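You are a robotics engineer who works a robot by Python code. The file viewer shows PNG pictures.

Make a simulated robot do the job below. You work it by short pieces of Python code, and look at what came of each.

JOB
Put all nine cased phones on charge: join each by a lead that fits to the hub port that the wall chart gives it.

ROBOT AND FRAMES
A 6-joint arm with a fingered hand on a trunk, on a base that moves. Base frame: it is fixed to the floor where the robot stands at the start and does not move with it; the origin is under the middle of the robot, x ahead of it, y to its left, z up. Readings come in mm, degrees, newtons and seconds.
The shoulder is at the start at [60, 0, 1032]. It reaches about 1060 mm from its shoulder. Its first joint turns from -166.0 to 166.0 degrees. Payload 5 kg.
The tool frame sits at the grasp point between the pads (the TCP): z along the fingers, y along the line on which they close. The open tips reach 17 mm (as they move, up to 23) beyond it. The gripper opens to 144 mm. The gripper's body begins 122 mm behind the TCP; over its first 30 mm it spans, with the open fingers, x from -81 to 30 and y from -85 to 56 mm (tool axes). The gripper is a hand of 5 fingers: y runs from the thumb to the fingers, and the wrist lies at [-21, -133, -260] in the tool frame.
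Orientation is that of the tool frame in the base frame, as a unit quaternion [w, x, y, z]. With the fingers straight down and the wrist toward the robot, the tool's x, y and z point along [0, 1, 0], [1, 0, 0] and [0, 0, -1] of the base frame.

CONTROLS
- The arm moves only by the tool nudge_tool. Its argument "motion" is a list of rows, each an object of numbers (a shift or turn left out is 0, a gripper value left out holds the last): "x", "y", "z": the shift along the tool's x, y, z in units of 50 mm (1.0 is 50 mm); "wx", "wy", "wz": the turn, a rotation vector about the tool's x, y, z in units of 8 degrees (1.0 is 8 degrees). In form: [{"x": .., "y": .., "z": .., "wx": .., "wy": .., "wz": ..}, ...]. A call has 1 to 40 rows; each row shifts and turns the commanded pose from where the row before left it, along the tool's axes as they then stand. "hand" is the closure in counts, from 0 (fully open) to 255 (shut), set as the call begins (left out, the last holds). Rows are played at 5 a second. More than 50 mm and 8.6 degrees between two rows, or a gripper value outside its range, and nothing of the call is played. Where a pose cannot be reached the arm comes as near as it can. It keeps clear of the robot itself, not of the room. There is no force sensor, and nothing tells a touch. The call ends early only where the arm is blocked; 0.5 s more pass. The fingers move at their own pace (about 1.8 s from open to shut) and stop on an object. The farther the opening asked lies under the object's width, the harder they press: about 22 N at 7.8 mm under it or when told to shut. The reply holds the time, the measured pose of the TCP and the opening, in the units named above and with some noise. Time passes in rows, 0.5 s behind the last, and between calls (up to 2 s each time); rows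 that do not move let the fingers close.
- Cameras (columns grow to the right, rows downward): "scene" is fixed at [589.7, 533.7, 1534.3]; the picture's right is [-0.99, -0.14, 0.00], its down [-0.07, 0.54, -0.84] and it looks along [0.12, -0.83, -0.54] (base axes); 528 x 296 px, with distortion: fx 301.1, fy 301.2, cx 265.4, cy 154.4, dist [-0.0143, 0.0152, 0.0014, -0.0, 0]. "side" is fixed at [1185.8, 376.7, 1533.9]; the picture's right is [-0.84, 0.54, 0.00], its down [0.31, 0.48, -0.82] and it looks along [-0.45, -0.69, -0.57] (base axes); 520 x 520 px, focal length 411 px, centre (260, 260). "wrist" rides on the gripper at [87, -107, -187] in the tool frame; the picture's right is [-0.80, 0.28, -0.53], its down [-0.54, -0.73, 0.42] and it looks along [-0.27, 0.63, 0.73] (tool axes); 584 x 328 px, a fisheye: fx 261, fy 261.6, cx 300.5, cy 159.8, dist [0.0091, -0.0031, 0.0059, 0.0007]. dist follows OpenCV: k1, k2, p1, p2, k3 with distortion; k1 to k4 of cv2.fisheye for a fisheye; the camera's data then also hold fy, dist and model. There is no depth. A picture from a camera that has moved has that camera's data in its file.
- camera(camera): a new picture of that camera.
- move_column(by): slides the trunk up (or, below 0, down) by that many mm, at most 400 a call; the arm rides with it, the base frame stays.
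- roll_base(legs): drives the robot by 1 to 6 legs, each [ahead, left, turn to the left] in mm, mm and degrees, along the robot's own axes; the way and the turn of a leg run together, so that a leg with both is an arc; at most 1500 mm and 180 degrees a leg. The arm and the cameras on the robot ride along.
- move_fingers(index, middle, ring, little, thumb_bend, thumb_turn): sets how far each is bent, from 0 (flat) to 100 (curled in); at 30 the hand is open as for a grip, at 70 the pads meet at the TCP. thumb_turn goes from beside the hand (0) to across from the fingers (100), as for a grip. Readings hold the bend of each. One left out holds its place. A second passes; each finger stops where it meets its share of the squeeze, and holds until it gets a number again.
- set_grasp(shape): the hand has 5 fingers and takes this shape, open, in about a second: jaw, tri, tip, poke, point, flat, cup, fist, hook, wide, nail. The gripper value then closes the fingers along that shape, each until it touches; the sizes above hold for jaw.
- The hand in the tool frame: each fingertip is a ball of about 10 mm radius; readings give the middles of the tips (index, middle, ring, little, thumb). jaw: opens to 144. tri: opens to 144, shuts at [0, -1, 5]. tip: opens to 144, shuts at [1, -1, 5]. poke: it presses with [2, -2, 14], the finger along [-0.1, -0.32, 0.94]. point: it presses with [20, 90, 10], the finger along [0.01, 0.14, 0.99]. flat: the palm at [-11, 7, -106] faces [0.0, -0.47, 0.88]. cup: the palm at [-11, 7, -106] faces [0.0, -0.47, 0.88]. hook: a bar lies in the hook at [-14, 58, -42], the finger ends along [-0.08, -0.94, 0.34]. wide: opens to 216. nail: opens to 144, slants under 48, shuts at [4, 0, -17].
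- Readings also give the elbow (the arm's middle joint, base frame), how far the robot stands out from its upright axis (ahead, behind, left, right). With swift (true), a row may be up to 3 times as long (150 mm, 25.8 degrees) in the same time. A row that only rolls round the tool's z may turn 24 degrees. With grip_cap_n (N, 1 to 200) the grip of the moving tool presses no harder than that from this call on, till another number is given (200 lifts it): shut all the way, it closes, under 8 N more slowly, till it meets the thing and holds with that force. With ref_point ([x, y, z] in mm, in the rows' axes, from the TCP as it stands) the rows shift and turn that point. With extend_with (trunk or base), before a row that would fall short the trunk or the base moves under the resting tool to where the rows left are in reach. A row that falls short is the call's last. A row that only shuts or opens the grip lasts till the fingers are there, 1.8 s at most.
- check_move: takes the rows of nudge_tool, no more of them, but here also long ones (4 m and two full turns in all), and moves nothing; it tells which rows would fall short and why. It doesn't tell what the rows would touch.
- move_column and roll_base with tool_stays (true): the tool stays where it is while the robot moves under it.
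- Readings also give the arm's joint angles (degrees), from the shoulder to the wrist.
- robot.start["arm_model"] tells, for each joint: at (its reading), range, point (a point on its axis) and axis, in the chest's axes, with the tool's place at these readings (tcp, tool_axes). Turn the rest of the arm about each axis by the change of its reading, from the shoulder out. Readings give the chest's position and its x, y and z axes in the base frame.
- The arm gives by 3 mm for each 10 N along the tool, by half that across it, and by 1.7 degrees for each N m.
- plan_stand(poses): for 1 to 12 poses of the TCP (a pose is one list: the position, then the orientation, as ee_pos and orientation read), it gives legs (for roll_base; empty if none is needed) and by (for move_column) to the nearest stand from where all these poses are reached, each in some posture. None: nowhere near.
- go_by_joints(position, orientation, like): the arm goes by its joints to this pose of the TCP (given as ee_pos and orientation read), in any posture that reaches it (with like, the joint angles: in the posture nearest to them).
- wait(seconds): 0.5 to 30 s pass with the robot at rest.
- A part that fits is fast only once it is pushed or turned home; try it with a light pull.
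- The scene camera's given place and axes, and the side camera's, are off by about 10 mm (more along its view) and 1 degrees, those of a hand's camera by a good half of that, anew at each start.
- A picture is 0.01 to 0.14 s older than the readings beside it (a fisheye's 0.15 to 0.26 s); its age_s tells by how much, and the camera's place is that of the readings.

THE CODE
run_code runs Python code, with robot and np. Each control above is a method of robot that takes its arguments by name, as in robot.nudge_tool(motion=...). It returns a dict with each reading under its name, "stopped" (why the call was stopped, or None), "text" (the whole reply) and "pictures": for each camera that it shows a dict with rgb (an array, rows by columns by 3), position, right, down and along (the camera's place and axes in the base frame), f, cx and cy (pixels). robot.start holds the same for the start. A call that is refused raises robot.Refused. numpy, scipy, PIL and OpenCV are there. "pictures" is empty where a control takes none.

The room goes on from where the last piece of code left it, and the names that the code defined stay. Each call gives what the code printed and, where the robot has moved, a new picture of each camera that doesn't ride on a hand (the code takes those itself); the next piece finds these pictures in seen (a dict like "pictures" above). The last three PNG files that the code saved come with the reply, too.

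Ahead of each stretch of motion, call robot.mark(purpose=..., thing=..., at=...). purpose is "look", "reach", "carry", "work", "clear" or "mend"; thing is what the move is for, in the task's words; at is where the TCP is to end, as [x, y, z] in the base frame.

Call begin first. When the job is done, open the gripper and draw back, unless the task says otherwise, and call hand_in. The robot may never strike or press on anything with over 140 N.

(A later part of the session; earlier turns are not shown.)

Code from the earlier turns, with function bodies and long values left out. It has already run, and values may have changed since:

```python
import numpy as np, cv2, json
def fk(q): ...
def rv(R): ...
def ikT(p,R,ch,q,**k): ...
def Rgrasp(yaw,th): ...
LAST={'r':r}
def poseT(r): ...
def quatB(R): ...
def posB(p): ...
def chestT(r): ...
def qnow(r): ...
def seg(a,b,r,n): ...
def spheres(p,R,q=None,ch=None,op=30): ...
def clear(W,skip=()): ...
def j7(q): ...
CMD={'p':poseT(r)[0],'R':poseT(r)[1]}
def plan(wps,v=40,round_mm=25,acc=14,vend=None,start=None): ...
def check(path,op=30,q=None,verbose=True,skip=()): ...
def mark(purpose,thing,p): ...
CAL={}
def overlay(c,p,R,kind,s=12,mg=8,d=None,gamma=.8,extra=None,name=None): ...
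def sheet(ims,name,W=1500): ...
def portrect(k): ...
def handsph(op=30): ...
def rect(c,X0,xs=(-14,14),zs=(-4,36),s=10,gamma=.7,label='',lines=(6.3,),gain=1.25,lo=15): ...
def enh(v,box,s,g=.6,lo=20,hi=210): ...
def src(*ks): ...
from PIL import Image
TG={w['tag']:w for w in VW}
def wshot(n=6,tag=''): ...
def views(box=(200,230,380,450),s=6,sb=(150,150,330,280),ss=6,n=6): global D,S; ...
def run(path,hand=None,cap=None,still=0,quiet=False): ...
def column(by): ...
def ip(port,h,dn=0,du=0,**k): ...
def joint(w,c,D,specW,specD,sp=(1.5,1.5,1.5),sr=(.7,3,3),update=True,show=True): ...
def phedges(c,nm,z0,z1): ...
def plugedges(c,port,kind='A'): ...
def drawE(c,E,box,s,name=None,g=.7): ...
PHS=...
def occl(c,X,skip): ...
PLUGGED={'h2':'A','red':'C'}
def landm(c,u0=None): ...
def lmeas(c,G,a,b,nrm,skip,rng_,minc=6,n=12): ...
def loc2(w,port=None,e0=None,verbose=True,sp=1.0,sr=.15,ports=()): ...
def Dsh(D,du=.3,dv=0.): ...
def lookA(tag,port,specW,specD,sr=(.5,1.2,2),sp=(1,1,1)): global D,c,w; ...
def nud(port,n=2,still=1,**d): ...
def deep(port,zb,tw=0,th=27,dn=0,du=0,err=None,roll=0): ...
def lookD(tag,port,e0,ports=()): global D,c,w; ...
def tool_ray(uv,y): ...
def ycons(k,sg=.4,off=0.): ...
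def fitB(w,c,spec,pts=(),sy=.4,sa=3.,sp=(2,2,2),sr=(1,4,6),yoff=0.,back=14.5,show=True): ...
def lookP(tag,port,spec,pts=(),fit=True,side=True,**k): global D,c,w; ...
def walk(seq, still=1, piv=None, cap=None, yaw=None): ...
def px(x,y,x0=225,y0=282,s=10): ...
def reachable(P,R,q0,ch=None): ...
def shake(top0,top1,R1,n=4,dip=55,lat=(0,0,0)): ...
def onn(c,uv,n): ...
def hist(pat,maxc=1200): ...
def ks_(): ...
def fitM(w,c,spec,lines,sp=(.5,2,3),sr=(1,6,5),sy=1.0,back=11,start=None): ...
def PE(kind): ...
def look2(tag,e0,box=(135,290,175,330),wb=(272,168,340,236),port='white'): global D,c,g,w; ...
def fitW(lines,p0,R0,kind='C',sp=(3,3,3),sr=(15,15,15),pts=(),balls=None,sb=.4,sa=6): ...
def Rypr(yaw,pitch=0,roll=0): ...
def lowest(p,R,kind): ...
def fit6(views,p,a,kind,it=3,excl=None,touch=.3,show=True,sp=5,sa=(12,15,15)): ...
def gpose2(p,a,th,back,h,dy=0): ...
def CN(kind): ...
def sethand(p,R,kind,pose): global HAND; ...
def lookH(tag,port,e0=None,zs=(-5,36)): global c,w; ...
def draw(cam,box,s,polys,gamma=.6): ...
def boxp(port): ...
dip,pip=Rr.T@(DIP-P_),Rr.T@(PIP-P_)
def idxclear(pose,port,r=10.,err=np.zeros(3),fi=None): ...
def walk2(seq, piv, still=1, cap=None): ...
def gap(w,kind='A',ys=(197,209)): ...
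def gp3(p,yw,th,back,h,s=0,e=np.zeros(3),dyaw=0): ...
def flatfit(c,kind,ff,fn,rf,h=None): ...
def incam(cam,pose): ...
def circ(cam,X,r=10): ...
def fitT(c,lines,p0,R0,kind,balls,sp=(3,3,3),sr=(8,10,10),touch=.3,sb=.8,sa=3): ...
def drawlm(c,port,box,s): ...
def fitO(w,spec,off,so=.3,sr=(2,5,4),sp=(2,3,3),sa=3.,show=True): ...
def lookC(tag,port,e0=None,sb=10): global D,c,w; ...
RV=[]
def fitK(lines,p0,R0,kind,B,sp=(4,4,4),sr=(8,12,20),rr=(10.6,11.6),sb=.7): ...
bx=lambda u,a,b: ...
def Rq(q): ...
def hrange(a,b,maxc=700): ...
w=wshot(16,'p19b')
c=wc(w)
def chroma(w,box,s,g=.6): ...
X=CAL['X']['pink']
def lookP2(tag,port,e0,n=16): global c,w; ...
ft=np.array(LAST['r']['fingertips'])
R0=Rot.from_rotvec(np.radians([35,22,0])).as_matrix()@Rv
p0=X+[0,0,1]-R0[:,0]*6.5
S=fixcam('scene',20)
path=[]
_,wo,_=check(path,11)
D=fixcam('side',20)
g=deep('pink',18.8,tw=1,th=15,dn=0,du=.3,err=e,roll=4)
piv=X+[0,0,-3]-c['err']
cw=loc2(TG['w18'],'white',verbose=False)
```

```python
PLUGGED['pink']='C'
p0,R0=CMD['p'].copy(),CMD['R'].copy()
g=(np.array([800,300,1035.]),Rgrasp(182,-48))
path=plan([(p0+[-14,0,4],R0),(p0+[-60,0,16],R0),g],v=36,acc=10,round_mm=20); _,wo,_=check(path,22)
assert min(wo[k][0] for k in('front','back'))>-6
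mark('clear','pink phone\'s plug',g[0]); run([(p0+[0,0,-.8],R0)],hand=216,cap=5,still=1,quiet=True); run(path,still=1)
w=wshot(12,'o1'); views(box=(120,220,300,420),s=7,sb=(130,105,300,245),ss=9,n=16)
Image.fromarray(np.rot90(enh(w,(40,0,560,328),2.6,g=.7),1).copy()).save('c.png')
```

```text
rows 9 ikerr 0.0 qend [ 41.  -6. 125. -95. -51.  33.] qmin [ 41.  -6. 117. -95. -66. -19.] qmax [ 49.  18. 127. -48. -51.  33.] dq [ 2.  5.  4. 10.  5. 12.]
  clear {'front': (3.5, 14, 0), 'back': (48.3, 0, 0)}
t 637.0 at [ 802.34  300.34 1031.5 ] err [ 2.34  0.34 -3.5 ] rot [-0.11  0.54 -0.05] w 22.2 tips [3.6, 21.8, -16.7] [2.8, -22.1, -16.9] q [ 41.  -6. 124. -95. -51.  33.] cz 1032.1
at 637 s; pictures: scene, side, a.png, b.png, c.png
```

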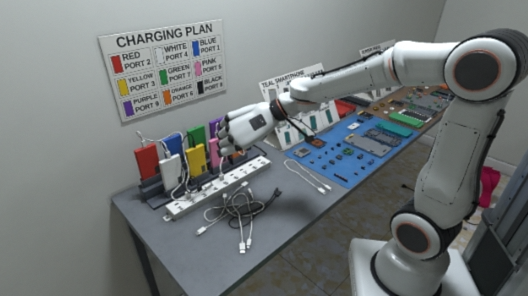

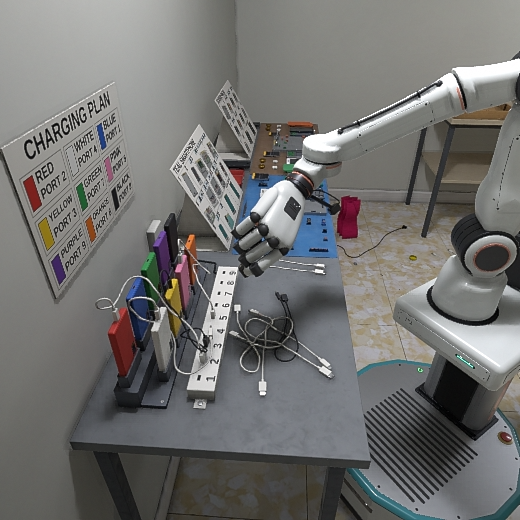

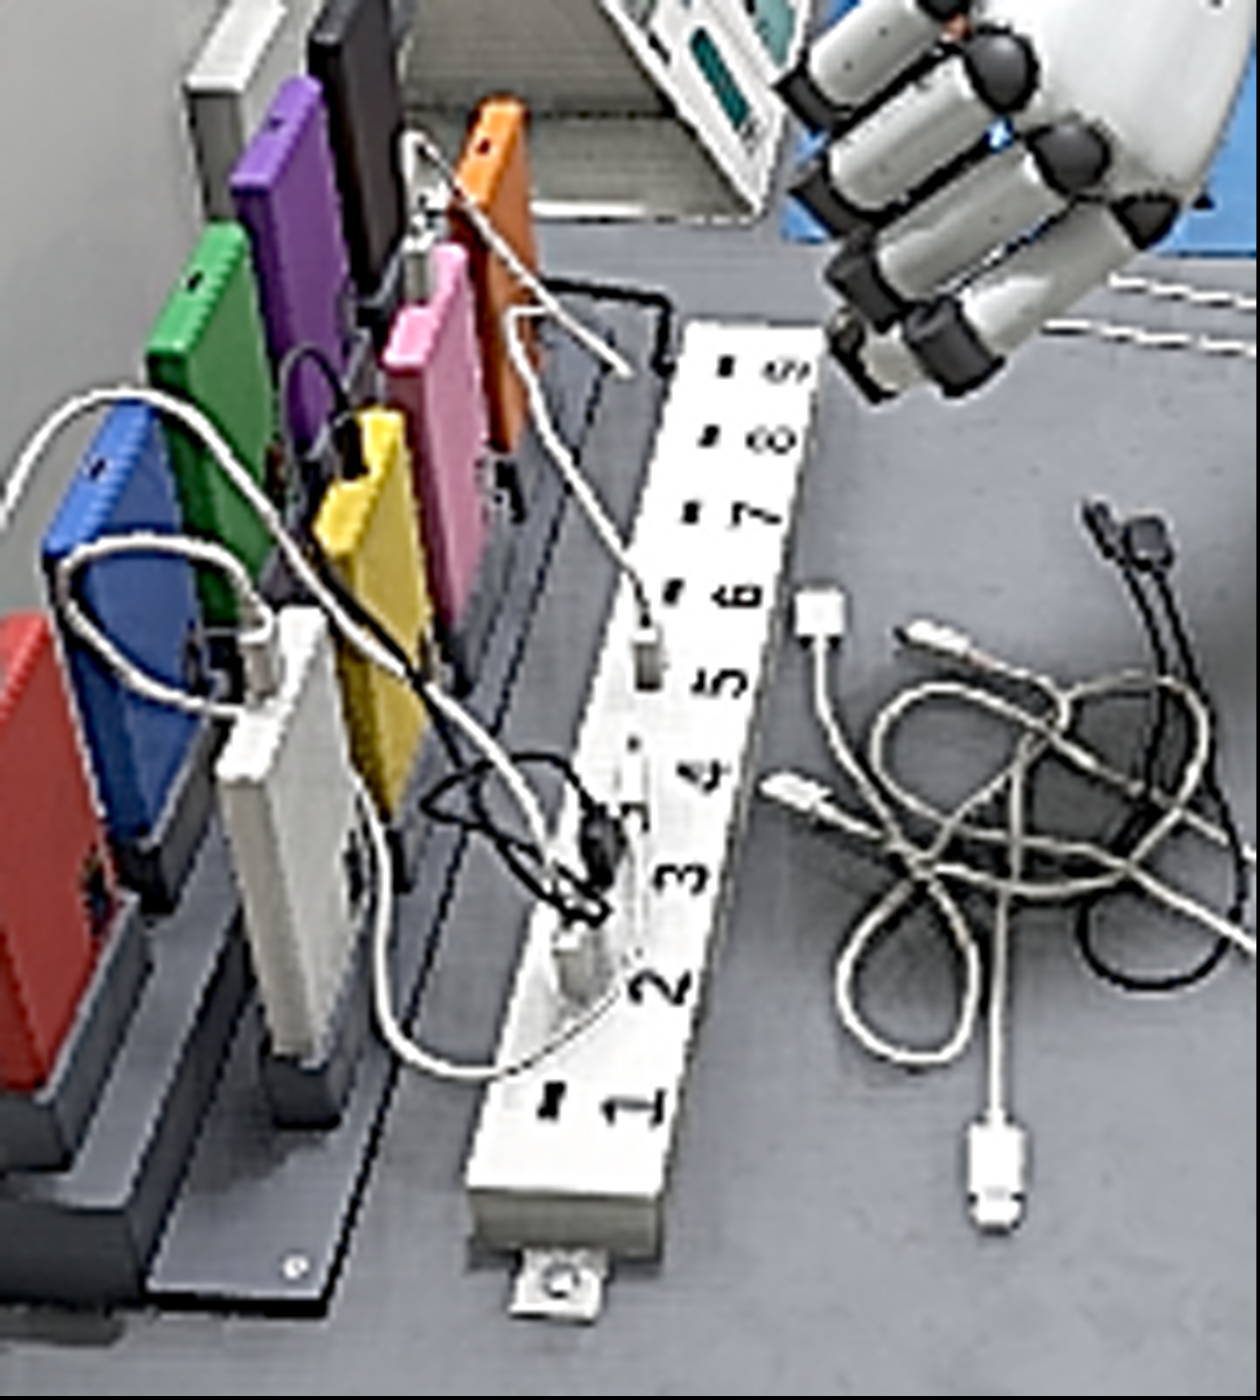

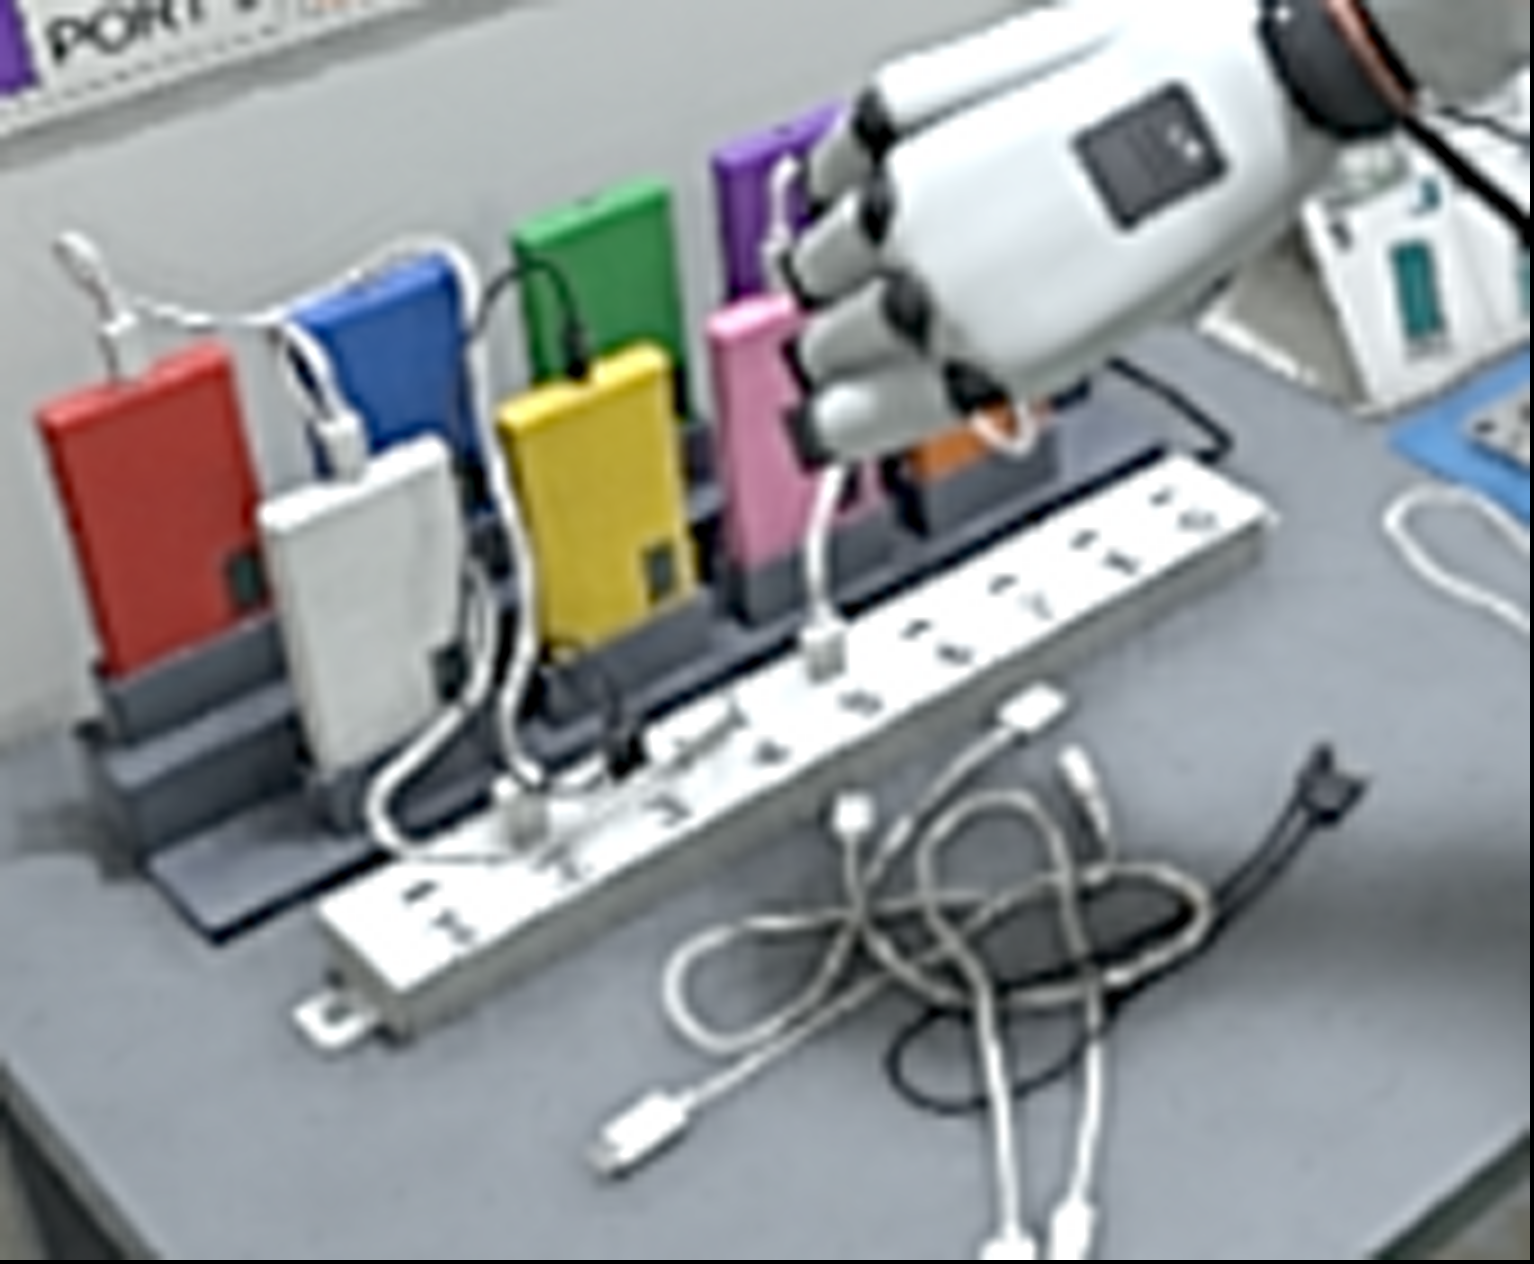

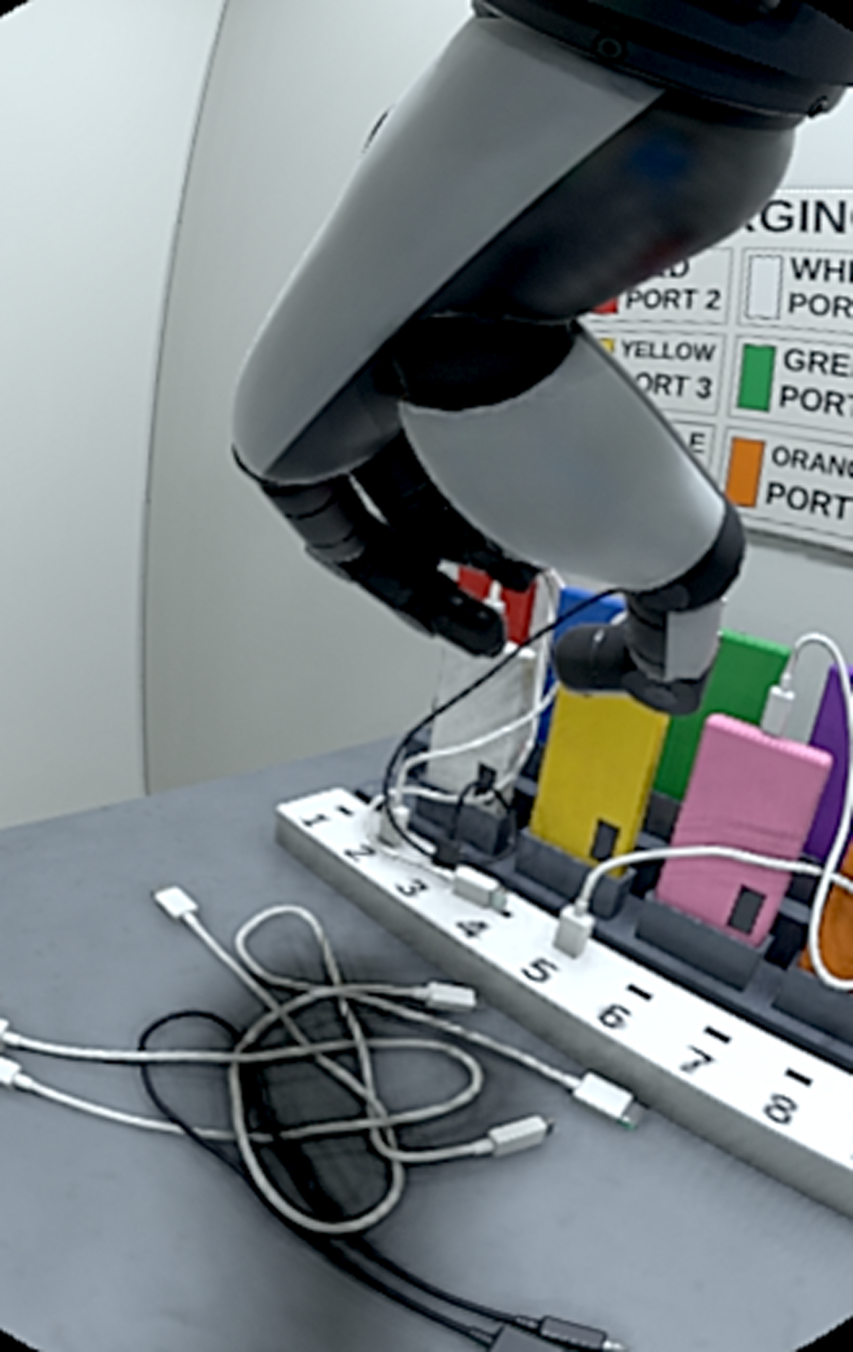

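```python
c=loc2(w,None,verbose=True); X=CAL['X']['h4']
Rs=Rypr(-90,0,90); p0=X+[0,12,7.8]
sheet([overlay(c,p0,Rs,'A',s=16,mg=10,extra=[portrect('h4')],gamma=1.6),overlay(D,p0,Rs,'A',s=18,mg=8,extra=[portrect('h4')],gamma=1.6),overlay(S,p0,Rs,'A',s=22,mg=7,extra=[portrect('h4')],gamma=1.6)],'a.png',1900)
ch=chestT(LAST['r'])
for th in(-50,-30,0,20):
    q,e_,s_=ikT(X+[0,0,10],Rgrasp(90,th),ch,qnow(LAST['r'])); print(th,q.round(0),round(e_,1))
print(robot.start['arm_model'])
```

```text
loc-cmd [ 1.34  1.76 -2.45] [-0.02  0.41  0.25] read-cmd [ 1.02  0.11 -3.23] sd [0.53 0.37 0.46] {'purpleL1': 0.1, 'whiteL0': 0.1, 'whiteR0': -0.2, 'yellowL0': -0.3, 'yellowR0': 0.0, 'yellowR1': -0.0, 'pinkL0': -0.3, 'pinkL1': -0.1, 'pinkR0': -0.1, 'pinkR1': -0.2, 'pinkT': -0.3, 'h2bF': 0.0, 'h2bN': -0.7, 'h3bF': 0.5, 'h3bN': 0.1, 'h5bF': -0.2, 'h5bN': 0.0, 'hub100': 0.1, 'hub180': 0.1, 'hub260': 0.1, 'hub340': 0.0, 'hub420': -0.0} {}
-50 [  2.  37.  91. -91.  76.  37.] 0.0
-30 [  9.  27.  99. -75.  55.  45.] 0.0
0 [ 22.  19. 108. -34.  23.  33.] 0.0
20 [  32.   19.  112. -123.  -19.  150.] 0.0
{'at': [75.9, 0.51, 0.0, 76.65, -0.96, 112.28, -107.79], 'range': [[-164.0, 164.0], [-84.0, 118.0], [0.0, 0.0], [2.0, 147.0], [-164.0, 164.0], [-164.0, 164.0], [-172.0, 172.0]], 'point': [[60.0, 0.5, -171.4], [60.0, 0.6, 0.2], [60.2, -0.2, 106.4], [70.3, -40.2, 353.6], [99.4, -155.9, 421.0], [165.6, -419.6, 483.2], [207.8, -419.7, 427.3]], 'axis': [[0.0, -0.0006, -1.0], [0.9699, 0.2436, -0.0001], [0.0, 0.0, 0.0], [0.9699, 0.2436, -0.0001], [0.2375, -0.9455, 0.2227], [0.9593, -0.2652, 0.0972], [0.6021, -0.0008, -0.7985]], 'slides': [False, False, False, False, False, False, False], 'tcp': [299.0, -398.6, 223.0], 'tool_axes': [[0.0007, 1.0, -0.0005], [1.0, -0.0007, 0.0003], [0.0003, -0.0005, -1.0]]}
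at 637 s; pictures: a.png
```

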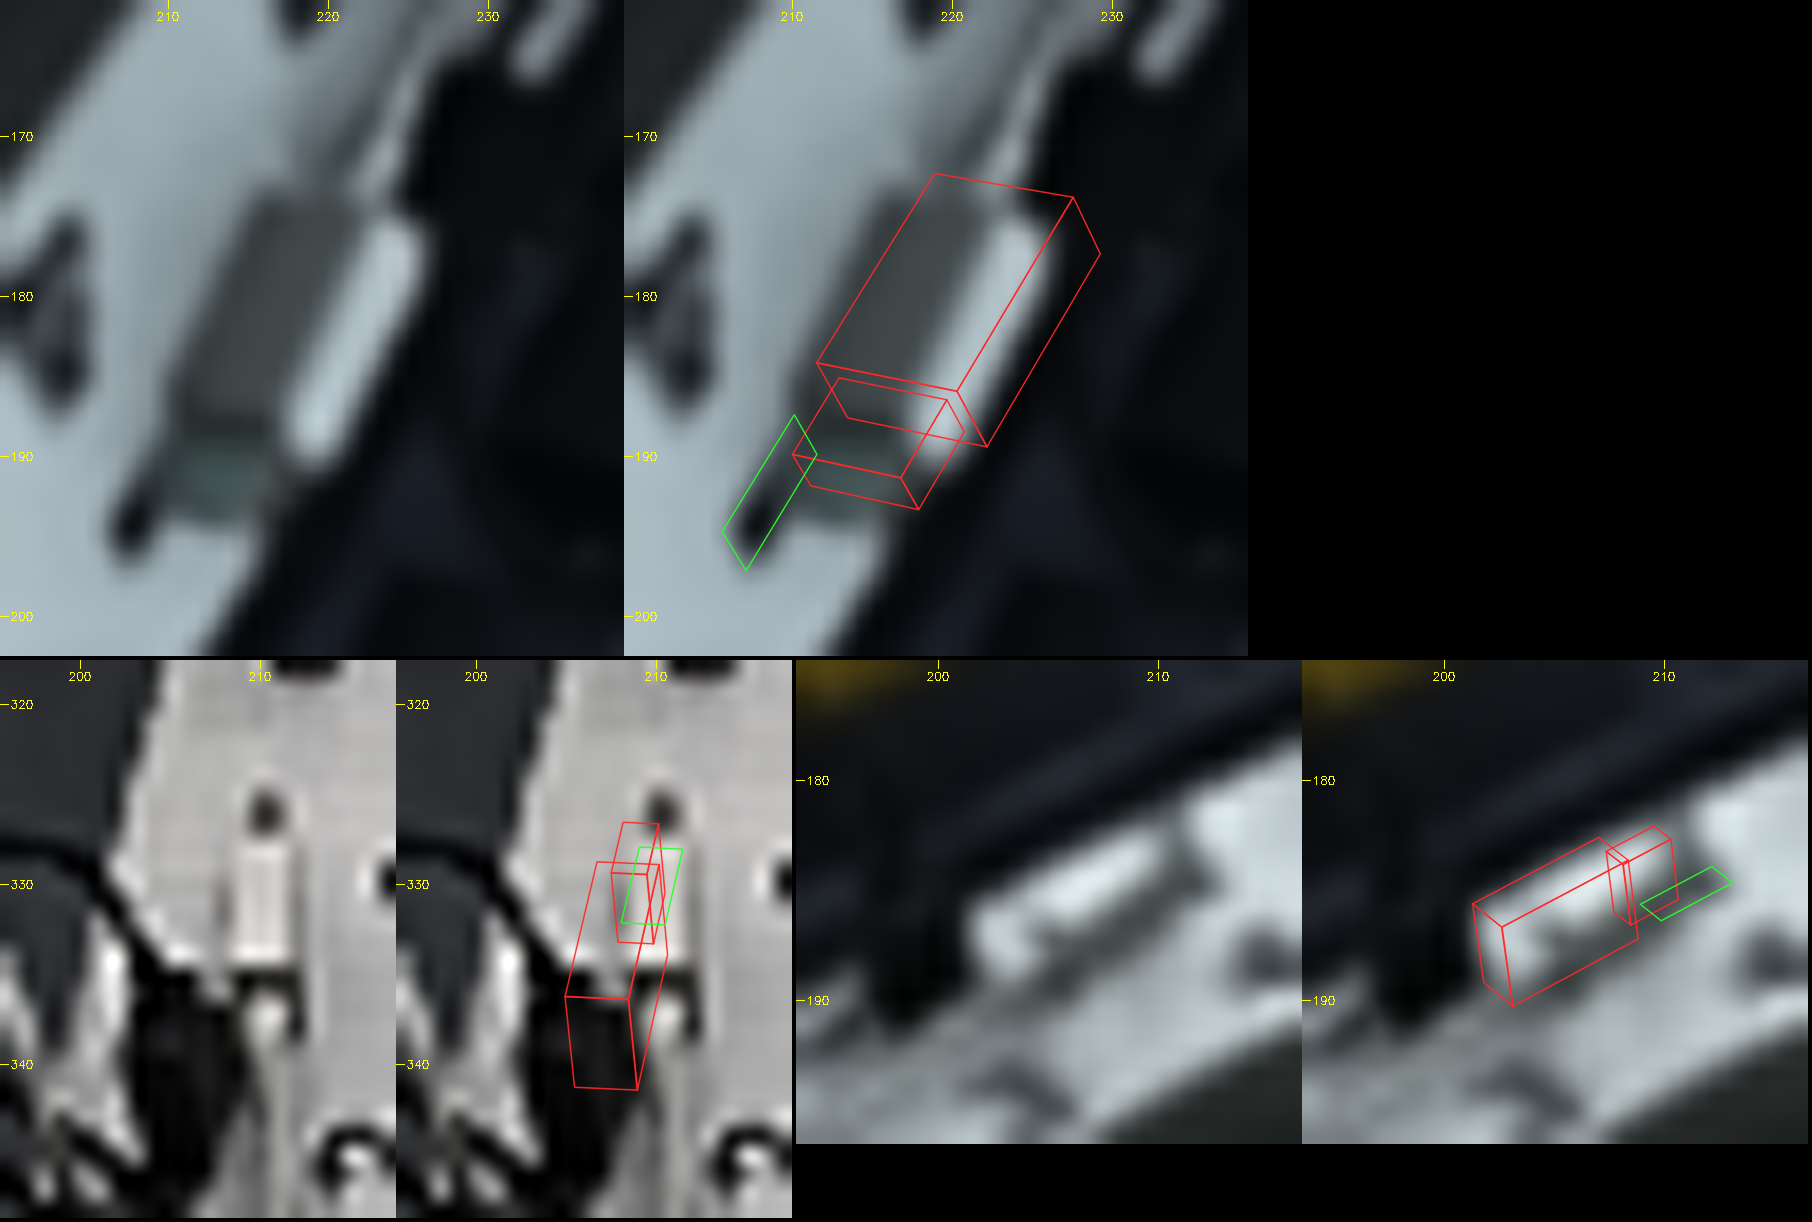

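```python
LA,WA,HA=23.3,7.8,3.9
E=lambda y,z:((-LA,y,z),(0,y,z))
L=[(c,*E(-WA+.3,HA-.3),(209.7,186.5),.4),(c,*E(-WA+.3,HA-.3),(215,174.5),.4),(c,*E(WA-.5,HA-.5),(217.3,187.5),.4),(c,*E(WA-.5,HA-.5),(222.7,175.5),.4),(c,*E(WA-.4,-HA+.4),(221.3,189),.4),(c,*E(WA-.4,-HA+.4),(226,178.5),.4),
   (c,(-LA,-WA,HA-.4),(-LA,WA,HA-.4),(218,173.3),.5),(c,(9,-6,-2.2),(9,6,-2.2),(213,194.6),.5),
   (D,*E(WA-.6,-HA+.6),(208.5,331),.3),(D,*E(WA-.6,HA-.6),(211.6,331),.3),(D,*E(WA-.6,HA-.6),(211.6,328.5),.4),(D,*E(WA-.6,HA-.6),(211.7,333.8),.4),(D,(-LA+.5,WA-.5,-3),(-LA+.5,WA-.5,3),(210,334.5),.4),(D,(-.5,WA-.5,-3),(-.5,WA-.5,3),(210,327.7),.4)]
p_,R_=fitW(L,p0,Rs,'A',sp=(4,4,.6),sr=(3,3,15))
print('shoulder',(p_-X).round(1),'tip',(p_+9*R_[:,0]-X).round(1),'rear',(p_-23.3*R_[:,0]-X).round(1),'yaw',np.degrees(np.arctan2(R_[1,0],R_[0,0]))); print(R_.round(2)); pA,RA=p_,R_
sheet([overlay(c,p_,R_,'A',s=14,mg=8,extra=[portrect('h4')],gamma=1.6),overlay(D,p_,R_,'A',s=18,mg=7,extra=[portrect('h4')],gamma=1.6),overlay(S,p_,R_,'A',s=22,mg=6,extra=[portrect('h4')],gamma=1.6)],'a.png',1900)
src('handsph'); print(ft,dip,pip); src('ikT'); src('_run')
```

```text
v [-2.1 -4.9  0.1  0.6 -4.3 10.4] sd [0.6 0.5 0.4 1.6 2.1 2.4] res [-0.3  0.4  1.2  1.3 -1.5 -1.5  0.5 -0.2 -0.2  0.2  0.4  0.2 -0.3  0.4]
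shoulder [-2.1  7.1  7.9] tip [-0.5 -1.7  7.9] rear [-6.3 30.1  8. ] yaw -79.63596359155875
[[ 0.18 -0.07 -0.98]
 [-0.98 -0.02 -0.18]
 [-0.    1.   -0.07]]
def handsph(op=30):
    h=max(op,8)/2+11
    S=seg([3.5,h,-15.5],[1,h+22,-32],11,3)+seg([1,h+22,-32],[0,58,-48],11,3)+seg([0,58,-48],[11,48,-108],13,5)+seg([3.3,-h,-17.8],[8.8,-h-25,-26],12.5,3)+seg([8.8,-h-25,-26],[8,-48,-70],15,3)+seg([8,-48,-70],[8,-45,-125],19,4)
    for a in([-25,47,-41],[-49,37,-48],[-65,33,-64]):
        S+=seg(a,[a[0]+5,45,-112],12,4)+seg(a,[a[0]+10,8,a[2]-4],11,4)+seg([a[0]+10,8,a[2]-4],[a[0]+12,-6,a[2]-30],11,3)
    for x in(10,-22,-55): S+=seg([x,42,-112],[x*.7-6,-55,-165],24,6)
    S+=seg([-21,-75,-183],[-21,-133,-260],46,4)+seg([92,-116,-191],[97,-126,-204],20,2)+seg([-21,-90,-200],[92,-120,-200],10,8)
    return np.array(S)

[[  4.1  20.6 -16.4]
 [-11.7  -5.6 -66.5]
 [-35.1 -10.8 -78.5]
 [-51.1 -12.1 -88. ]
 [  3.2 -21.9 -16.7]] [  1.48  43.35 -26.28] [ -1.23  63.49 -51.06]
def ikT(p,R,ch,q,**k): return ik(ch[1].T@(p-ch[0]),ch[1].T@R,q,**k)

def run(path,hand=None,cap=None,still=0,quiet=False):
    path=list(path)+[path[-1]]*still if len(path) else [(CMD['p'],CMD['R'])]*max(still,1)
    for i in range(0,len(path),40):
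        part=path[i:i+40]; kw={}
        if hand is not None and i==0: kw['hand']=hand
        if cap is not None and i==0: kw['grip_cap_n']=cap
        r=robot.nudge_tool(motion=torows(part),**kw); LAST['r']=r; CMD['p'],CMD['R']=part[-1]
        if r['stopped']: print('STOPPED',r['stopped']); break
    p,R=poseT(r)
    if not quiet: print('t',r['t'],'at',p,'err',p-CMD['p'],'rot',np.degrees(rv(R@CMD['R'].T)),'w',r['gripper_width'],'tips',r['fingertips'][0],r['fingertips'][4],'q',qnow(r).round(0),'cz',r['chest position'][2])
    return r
at 637 s; pictures: a.png
```

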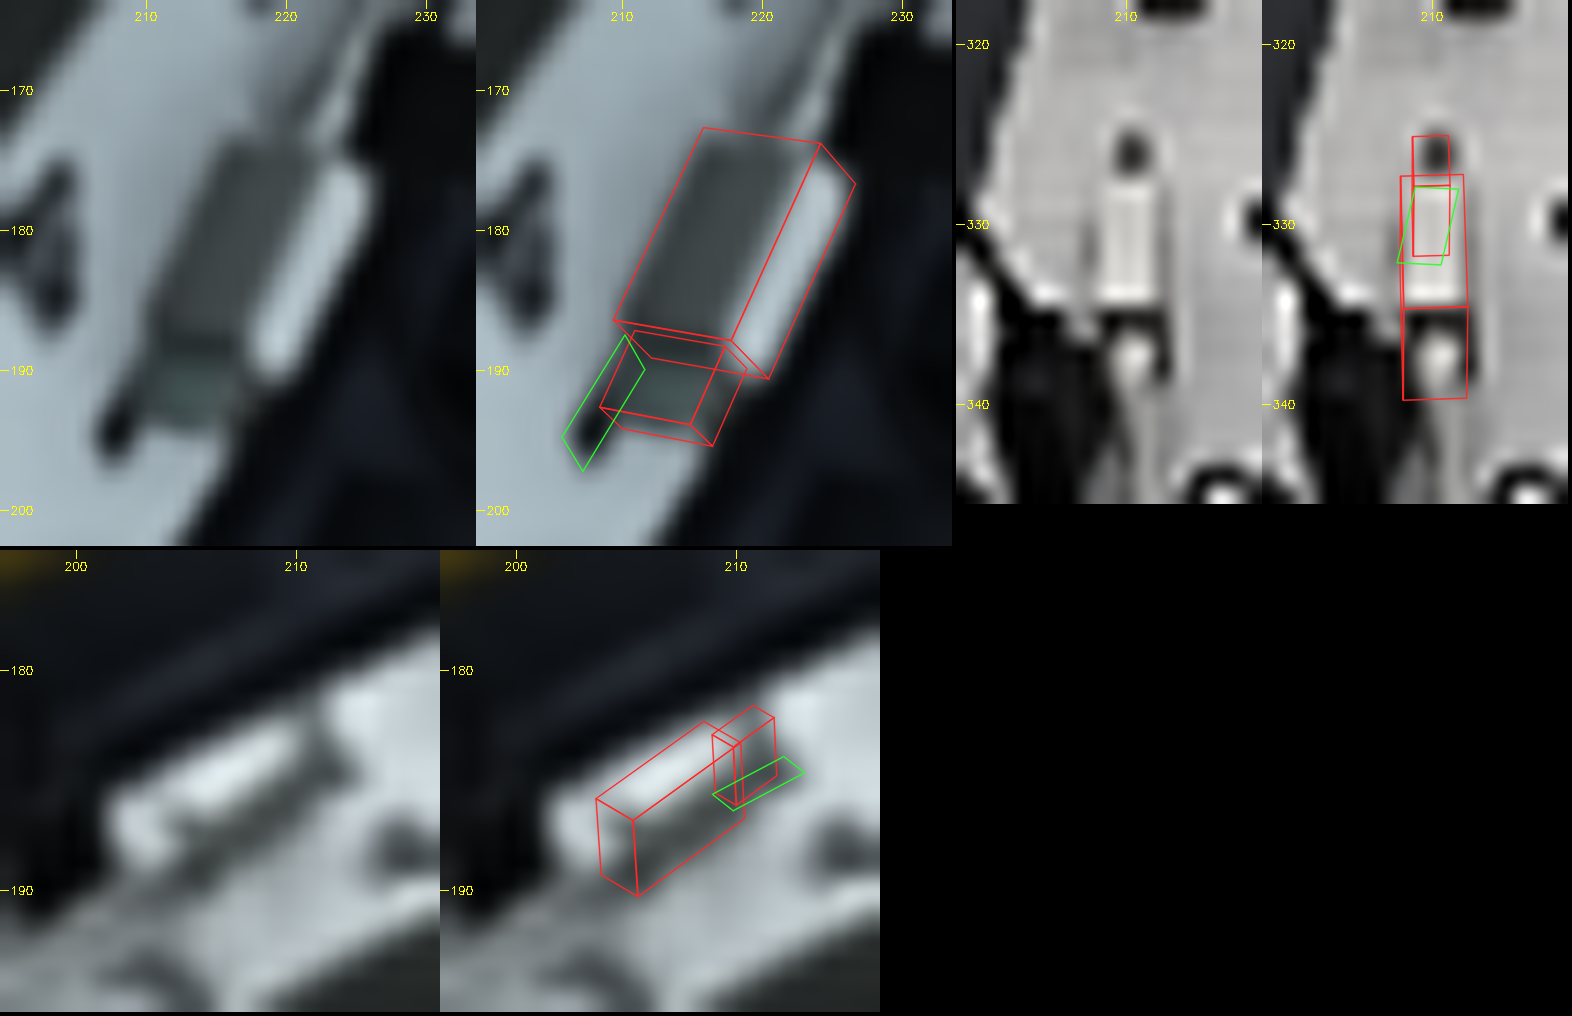

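```python
hist("pip ?=",maxc=1500); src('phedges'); print(PHS)
```

```text
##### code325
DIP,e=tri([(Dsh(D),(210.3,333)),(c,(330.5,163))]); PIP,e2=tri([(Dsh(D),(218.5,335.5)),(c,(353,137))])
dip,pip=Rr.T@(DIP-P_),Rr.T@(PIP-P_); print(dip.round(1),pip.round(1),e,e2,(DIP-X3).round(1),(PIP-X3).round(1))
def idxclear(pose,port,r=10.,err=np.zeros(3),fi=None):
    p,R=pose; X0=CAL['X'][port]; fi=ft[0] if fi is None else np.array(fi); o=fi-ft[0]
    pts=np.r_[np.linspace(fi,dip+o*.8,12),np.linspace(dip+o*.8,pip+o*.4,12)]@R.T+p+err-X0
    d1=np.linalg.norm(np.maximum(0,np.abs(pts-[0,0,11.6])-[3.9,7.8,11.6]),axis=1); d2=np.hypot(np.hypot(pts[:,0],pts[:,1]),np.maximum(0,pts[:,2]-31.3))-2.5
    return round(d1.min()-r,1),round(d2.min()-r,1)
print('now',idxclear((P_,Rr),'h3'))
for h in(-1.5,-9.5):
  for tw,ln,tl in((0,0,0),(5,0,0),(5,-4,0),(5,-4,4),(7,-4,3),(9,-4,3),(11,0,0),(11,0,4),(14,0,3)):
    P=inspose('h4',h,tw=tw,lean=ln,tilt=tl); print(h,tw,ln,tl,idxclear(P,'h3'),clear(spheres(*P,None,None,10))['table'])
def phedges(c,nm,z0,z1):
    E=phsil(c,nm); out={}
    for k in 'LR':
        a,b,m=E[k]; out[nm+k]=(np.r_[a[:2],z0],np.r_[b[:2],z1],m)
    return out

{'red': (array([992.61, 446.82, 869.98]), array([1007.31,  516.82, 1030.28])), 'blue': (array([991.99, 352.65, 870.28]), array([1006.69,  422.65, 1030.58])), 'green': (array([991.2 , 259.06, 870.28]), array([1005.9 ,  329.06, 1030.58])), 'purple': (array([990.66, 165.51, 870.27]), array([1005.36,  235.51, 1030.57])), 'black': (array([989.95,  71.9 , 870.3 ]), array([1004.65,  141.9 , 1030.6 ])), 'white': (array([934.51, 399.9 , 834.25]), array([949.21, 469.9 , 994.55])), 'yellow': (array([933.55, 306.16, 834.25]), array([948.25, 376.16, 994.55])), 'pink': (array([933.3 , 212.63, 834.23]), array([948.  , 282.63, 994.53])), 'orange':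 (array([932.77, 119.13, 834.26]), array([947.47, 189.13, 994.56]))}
at 637 s; pictures: none, as the robot has not moved
```

```python
handsph_nail=handsph
def handsph_tip(op=30):
    h=max(op,8)/2+10.5
    S=seg([1,h,5],[2,h+10,-20],10.5,3)+seg([2,h+10,-20],[3,h+24,-50],11,3)+seg([3,h+24,-50],[11,48,-108],13,5)+seg([1,-h,4],[5,-h-12,-24],12,3)+seg([5,-h-12,-24],[8,-42,-65],15,3)+seg([8,-42,-65],[8,-45,-125],19,4)
    for a in([-25,47,-41],[-49,37,-48],[-65,33,-64]):
        S+=seg(a,[a[0]+5,45,-112],12,4)+seg(a,[a[0]+10,8,a[2]-4],11,4)+seg([a[0]+10,8,a[2]-4],[a[0]+12,-6,a[2]-30],11,3)
    for x in(10,-22,-55): S+=seg([x,42,-112],[x*.7-6,-55,-165],24,6)
    S+=seg([-21,-75,-183],[-21,-133,-260],46,4)+seg([92,-116,-191],[97,-126,-204],20,2)+seg([-21,-90,-200],[92,-120,-200],10,8)
    return np.array(S)
handsph=handsph_tip
BT=np.array([1.,-1,5])
gc=pA-15*RA[:,0]; gc[2]=872+10.8
Rp=Rgrasp(100,-20); g=(gc-Rp@BT,Rp); pre=(g[0]-Rp[:,2]*55+[-6,0,0],Rp)
for mid in [[],[(np.array([805,340,1020.]),Rgrasp(140,-25))],[(np.array([805,340,1020.]),Rgrasp(135,-5))],[(np.array([805,340,1020.]),Rgrasp(140,-45))]]:
    path=plan(mid+[pre],v=40,acc=12,round_mm=30); check(path,24)
check(plan([g],start=pre),16)
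for th in(-20,-10,0,10,20):
    R=Rgrasp(90,th); P=(X+[0,0,22]-R@BT,R); print(th,ikT(*P,ch,np.array([14,22,104,-60,40,42.]))[0].round(0),{k:v for k,v in clear(spheres(*P,None,None,8)).items() if v[0]<40})
```

```text
rows 15 ikerr 182.7 qend [  13.   12.  106. -164.  -25.  172.] qmin [  13.   -7.  106. -164.  -49.   33.] qmax [ 40.  12. 127. -95.  -7. 172.] dq [ 3.  3.  5. 32.  8. 46.]
  clear {'hub': (51.2, 11, 14), 'front': (21.1, 21, 14), 'rack': (56.3, 0, 14)}
rows 16 ikerr 182.7 qend [  13.   12.  106. -164.  -25.  172.] qmin [  13.   -7.  106. -164.  -49.   34.] qmax [ 40.  12. 125. -95. -25. 172.] dq [ 3.  3.  2. 14.  6. 19.]
  clear {'hub': (51.2, 11, 15), 'front': (21.1, 21, 15), 'rack': (56.3, 0, 15)}
rows 17 ikerr 182.7 qend [  13.   12.  106. -164.  -25.  172.] qmin [  13.   -6.  106. -164.  -50.   35.] qmax [ 41.  12. 124. -96. -25. 172.] dq [ 4.  2.  3. 15.  6. 15.]
  clear {'hub': (51.2, 11, 16), 'front': (21.1, 21, 16), 'rack': (56.3, 0, 16)}
rows 16 ikerr 266.6 qend [  13.   12.  106. -164.  -25.  172.] qmin [  13.  -10.  106. -164.  -48.   33.] qmax [ 40.  12. 129. -95.  -5. 172.] dq [ 5.  3.  7. 50. 11. 61.]
  clear {'hub': (51.2, 11, 15), 'front': (21.1, 21, 15), 'rack': (56.3, 0, 15)}
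rows 3 ikerr 0.0 qend [ 12.  21. 105. -63.  36.  40.] qmin [ 10.  18. 103. -63.  36.  34.] qmax [ 12.  21. 105. -59.  41.  40.] dq [1. 2. 1. 2. 3. 4.]
  clear {'table': (29.5, 11, 2), 'hub': (-0.5, 11, 2), 'front': (8.8, 66, 2), 'back': (62.1, 66, 2), 'rack': (28.6, 3, 2), 'plate': (25.8, 0, 2)}
-20 [ 13.  22. 101. -64.  45.  43.] {'hub': (10.7, 11), 'front': (1.5, 54), 'rack': (30.9, 1), 'plate': (35.5, 0)}
-10 [ 17.  19. 104. -51.  35.  40.] {'hub': (10.8, 11), 'front': (3.9, 54), 'rack': (31.1, 1), 'plate': (35.5, 0)}
0 [ 22.  17. 107. -31.  25.  29.] {'hub': (10.8, 11), 'front': (5.5, 54), 'rack': (31.2, 1), 'plate': (35.5, 0)}
10 [ 27.  17. 109.   2.  19.   2.] {'hub': (10.8, 11), 'front': (1.2, 66), 'rack': (31.2, 1), 'plate': (35.5, 0)}
20 [ 32.  17. 111.  42.  20. -35.] {'hub': (10.7, 11), 'front': (0.8, 66), 'rack': (27.8, 21), 'plate': (35.5, 0)}
at 637 s; pictures: none, as the robot has not moved
```

```python
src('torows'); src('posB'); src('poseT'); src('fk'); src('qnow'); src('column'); hist('go_by_joints',maxc=700)
q0=qnow(LAST['r']); q1=ikT(*pre,ch,np.array([10,18,103,-59,41,34.]))[0]; print(q0,q1)
for f in np.linspace(0,1,9):
    q=q0+(q1-q0)*f; o=fk(q); p=ch[0]+ch[1]@o[0]; R=ch[1]@o[1]; print(p.round(0),{k:v for k,v in clear(spheres(p,R,q,ch,24)).items() if v[0]<60},{k:v for k,v in clear(spheres(p,R,q,ch,144)).items() if v[0]<30})
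```

```text
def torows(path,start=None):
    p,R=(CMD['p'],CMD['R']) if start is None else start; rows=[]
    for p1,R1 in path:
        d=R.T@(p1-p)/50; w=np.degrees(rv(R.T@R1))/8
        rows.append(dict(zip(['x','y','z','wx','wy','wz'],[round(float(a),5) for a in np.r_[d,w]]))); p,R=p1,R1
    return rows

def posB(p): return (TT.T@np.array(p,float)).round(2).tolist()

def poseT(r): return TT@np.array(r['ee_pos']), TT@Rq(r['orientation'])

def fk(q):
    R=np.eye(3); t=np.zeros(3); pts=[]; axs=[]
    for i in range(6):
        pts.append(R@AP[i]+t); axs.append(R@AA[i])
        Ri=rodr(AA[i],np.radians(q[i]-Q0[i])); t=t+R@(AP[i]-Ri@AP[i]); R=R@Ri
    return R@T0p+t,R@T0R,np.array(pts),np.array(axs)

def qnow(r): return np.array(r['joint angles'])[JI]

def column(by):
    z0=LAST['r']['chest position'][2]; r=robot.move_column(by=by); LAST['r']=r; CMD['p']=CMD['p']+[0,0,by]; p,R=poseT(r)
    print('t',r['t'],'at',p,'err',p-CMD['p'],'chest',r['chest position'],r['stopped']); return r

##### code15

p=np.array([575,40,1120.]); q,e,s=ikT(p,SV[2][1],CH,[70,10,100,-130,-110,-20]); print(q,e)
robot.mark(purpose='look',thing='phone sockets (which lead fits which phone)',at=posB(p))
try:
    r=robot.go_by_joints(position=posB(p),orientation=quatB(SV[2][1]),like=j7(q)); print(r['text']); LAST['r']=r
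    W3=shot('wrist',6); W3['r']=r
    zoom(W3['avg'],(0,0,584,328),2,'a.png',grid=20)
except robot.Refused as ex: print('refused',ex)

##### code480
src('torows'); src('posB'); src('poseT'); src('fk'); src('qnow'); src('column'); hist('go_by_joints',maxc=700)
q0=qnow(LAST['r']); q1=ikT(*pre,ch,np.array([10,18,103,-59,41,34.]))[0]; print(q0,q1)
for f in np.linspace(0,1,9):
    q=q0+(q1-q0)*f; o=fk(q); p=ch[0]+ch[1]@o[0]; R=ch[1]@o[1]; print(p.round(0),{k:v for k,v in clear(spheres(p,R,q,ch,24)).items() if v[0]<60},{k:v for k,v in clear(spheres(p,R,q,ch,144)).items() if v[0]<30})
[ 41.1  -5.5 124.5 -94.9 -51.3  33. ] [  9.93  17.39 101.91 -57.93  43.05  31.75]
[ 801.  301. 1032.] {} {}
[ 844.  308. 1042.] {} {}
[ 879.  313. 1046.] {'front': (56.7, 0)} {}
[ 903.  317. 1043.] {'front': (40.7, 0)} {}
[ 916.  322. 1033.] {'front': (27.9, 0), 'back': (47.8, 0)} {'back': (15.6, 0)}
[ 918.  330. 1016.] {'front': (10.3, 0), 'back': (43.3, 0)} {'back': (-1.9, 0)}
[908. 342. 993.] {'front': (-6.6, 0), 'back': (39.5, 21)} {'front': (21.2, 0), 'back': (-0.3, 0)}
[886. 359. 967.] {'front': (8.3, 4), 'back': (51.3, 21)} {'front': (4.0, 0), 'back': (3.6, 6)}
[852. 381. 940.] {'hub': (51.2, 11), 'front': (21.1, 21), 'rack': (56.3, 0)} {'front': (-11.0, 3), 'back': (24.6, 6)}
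at 637 s; pictures: none, as the robot has not moved
```

```python
def jpath(P,qg,op=24):
    ch=chestT(LAST['r']); q0=qnow(LAST['r']); q1=ikT(*P,ch,np.array(qg,float))[0]; print(q0,q1.round(0)); worst={}; ps=[]
    for f in np.linspace(0,1,21):
        q=q0+(q1-q0)*f; o=fk(q); p=ch[0]+ch[1]@o[0]; R=ch[1]@o[1]; ps.append(p)
        for k,v in clear(spheres(p,R,q,ch,op)).items():
            if k not in worst or v[0]<worst[k][0]: worst[k]=(v[0],v[1],round(f,2))
    print(np.array(ps)[::4].round(0).tolist(),{k:v for k,v in worst.items() if v[0]<90}); return q1,worst
for P in [(np.array([770,390,1000.]),Rgrasp(100,-20)),(np.array([780,385,1010.]),Rgrasp(104,-20)),(np.array([790,385,990.]),Rgrasp(110,-15))]:
    q1,wo=jpath(P,[10,10,110,-59,41,34])
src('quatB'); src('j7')
```

```text
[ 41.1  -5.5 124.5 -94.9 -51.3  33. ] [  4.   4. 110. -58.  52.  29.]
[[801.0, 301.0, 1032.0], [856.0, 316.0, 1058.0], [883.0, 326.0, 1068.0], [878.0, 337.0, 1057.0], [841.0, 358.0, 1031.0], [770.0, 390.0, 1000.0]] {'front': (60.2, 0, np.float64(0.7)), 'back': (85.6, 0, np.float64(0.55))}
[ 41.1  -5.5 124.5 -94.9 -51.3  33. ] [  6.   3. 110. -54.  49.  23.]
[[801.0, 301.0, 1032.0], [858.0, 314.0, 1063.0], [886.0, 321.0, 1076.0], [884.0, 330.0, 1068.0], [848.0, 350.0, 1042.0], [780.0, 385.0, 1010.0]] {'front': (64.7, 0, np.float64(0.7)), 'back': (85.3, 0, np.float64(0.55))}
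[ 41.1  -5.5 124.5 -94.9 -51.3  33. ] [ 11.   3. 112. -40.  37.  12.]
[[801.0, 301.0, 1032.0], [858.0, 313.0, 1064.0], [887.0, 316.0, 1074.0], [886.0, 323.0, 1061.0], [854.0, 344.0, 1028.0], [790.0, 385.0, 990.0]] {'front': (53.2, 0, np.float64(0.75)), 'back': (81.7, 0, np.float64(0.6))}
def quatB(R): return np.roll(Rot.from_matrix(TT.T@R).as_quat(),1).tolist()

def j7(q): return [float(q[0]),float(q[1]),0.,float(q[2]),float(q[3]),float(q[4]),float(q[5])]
at 637 s; pictures: none, as the robot has not moved
```

```python
P=(np.array([785,385,995.]),Rgrasp(104,-18)); q1,wo=jpath(P,[10,10,110,-59,41,34]); assert min(v[0] for v in wo.values())>40
mark('mend','white phone\'s hub plug, lying by port 4',g[0])
r=robot.set_grasp(shape='tip'); LAST['r']=r; print(r['gripper_width'],r['fingertips'],r['bend'])
r=run([],hand=215,cap=6,still=1); print(r['fingertips'],r['bend'])
r=robot.go_by_joints(position=posB(P[0]),orientation=quatB(P[1]),like=j7(q1)); LAST['r']=r; CMD['p'],CMD['R']=P; print(r['t'],r['stopped'],poseT(r)[0]-P[0],np.degrees(rv(poseT(r)[1]@P[1].T)),qnow(r),r['chest position'],r['gripper_width'],r['fingertips'])
w=wshot(12,'t0'); views(box=(150,200,330,400),s=7,sb=(130,105,300,245),ss=9,n=12)
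Image.fromarray(enh(w,(100,40,500,328),4,g=.8)).save('c.png')
```

```text
[ 41.1  -5.5 124.5 -94.9 -51.3  33. ] [  8.   4. 110. -51.  45.  23.]
[[801.0, 301.0, 1032.0], [857.0, 314.0, 1060.0], [885.0, 321.0, 1069.0], [884.0, 331.0, 1058.0], [851.0, 350.0, 1029.0], [785.0, 385.0, 995.0]] {'front': (55.2, 0, np.float64(0.7)), 'back': (82.1, 0, np.float64(0.55))}
130.7 [[-0.4, 79.2, 4.1], [-11.8, -5.6, -67.1], [-35.2, -10.3, -79.3], [-50.4, -11.0, -87.7], [1.9, -81.2, 3.6]] [32.0, 93.0, 95.0, 96.0, 33.0, 99.0]
t 640.4 at [ 802.36  300.48 1031.4 ] err [ 2.36  0.48 -3.6 ] rot [-0.01  0.58 -0.  ] w 21.9 tips [1.1, 20.0, 6.6] [0.1, -22.6, 4.1] q [ 41.  -6. 124. -95. -51.  33.] cz 1032.1
[[1.1, 20.0, 6.6], [-13.0, -4.9, -66.0], [-34.9, -9.7, -77.6], [-51.6, -10.8, -88.4], [0.1, -22.6, 4.1]] [64.0, 93.0, 95.0, 96.0, 64.0, 100.0]
644.3 None [-0.84 -0.03  0.7 ] [-0.22 -0.18 -0.02] [  7.5   3.8 110.4 -51.9  45.1  23.8] [250.1, -0.5, 1032.1] 21.5 [[1.3, 20.9, 5.5], [-13.0, -4.9, -66.0], [-34.9, -9.7, -77.6], [-51.6, -10.8, -88.4], [0.1, -22.6, 4.1]]
at 644 s; pictures: scene, side, a.png, b.png, c.png
```

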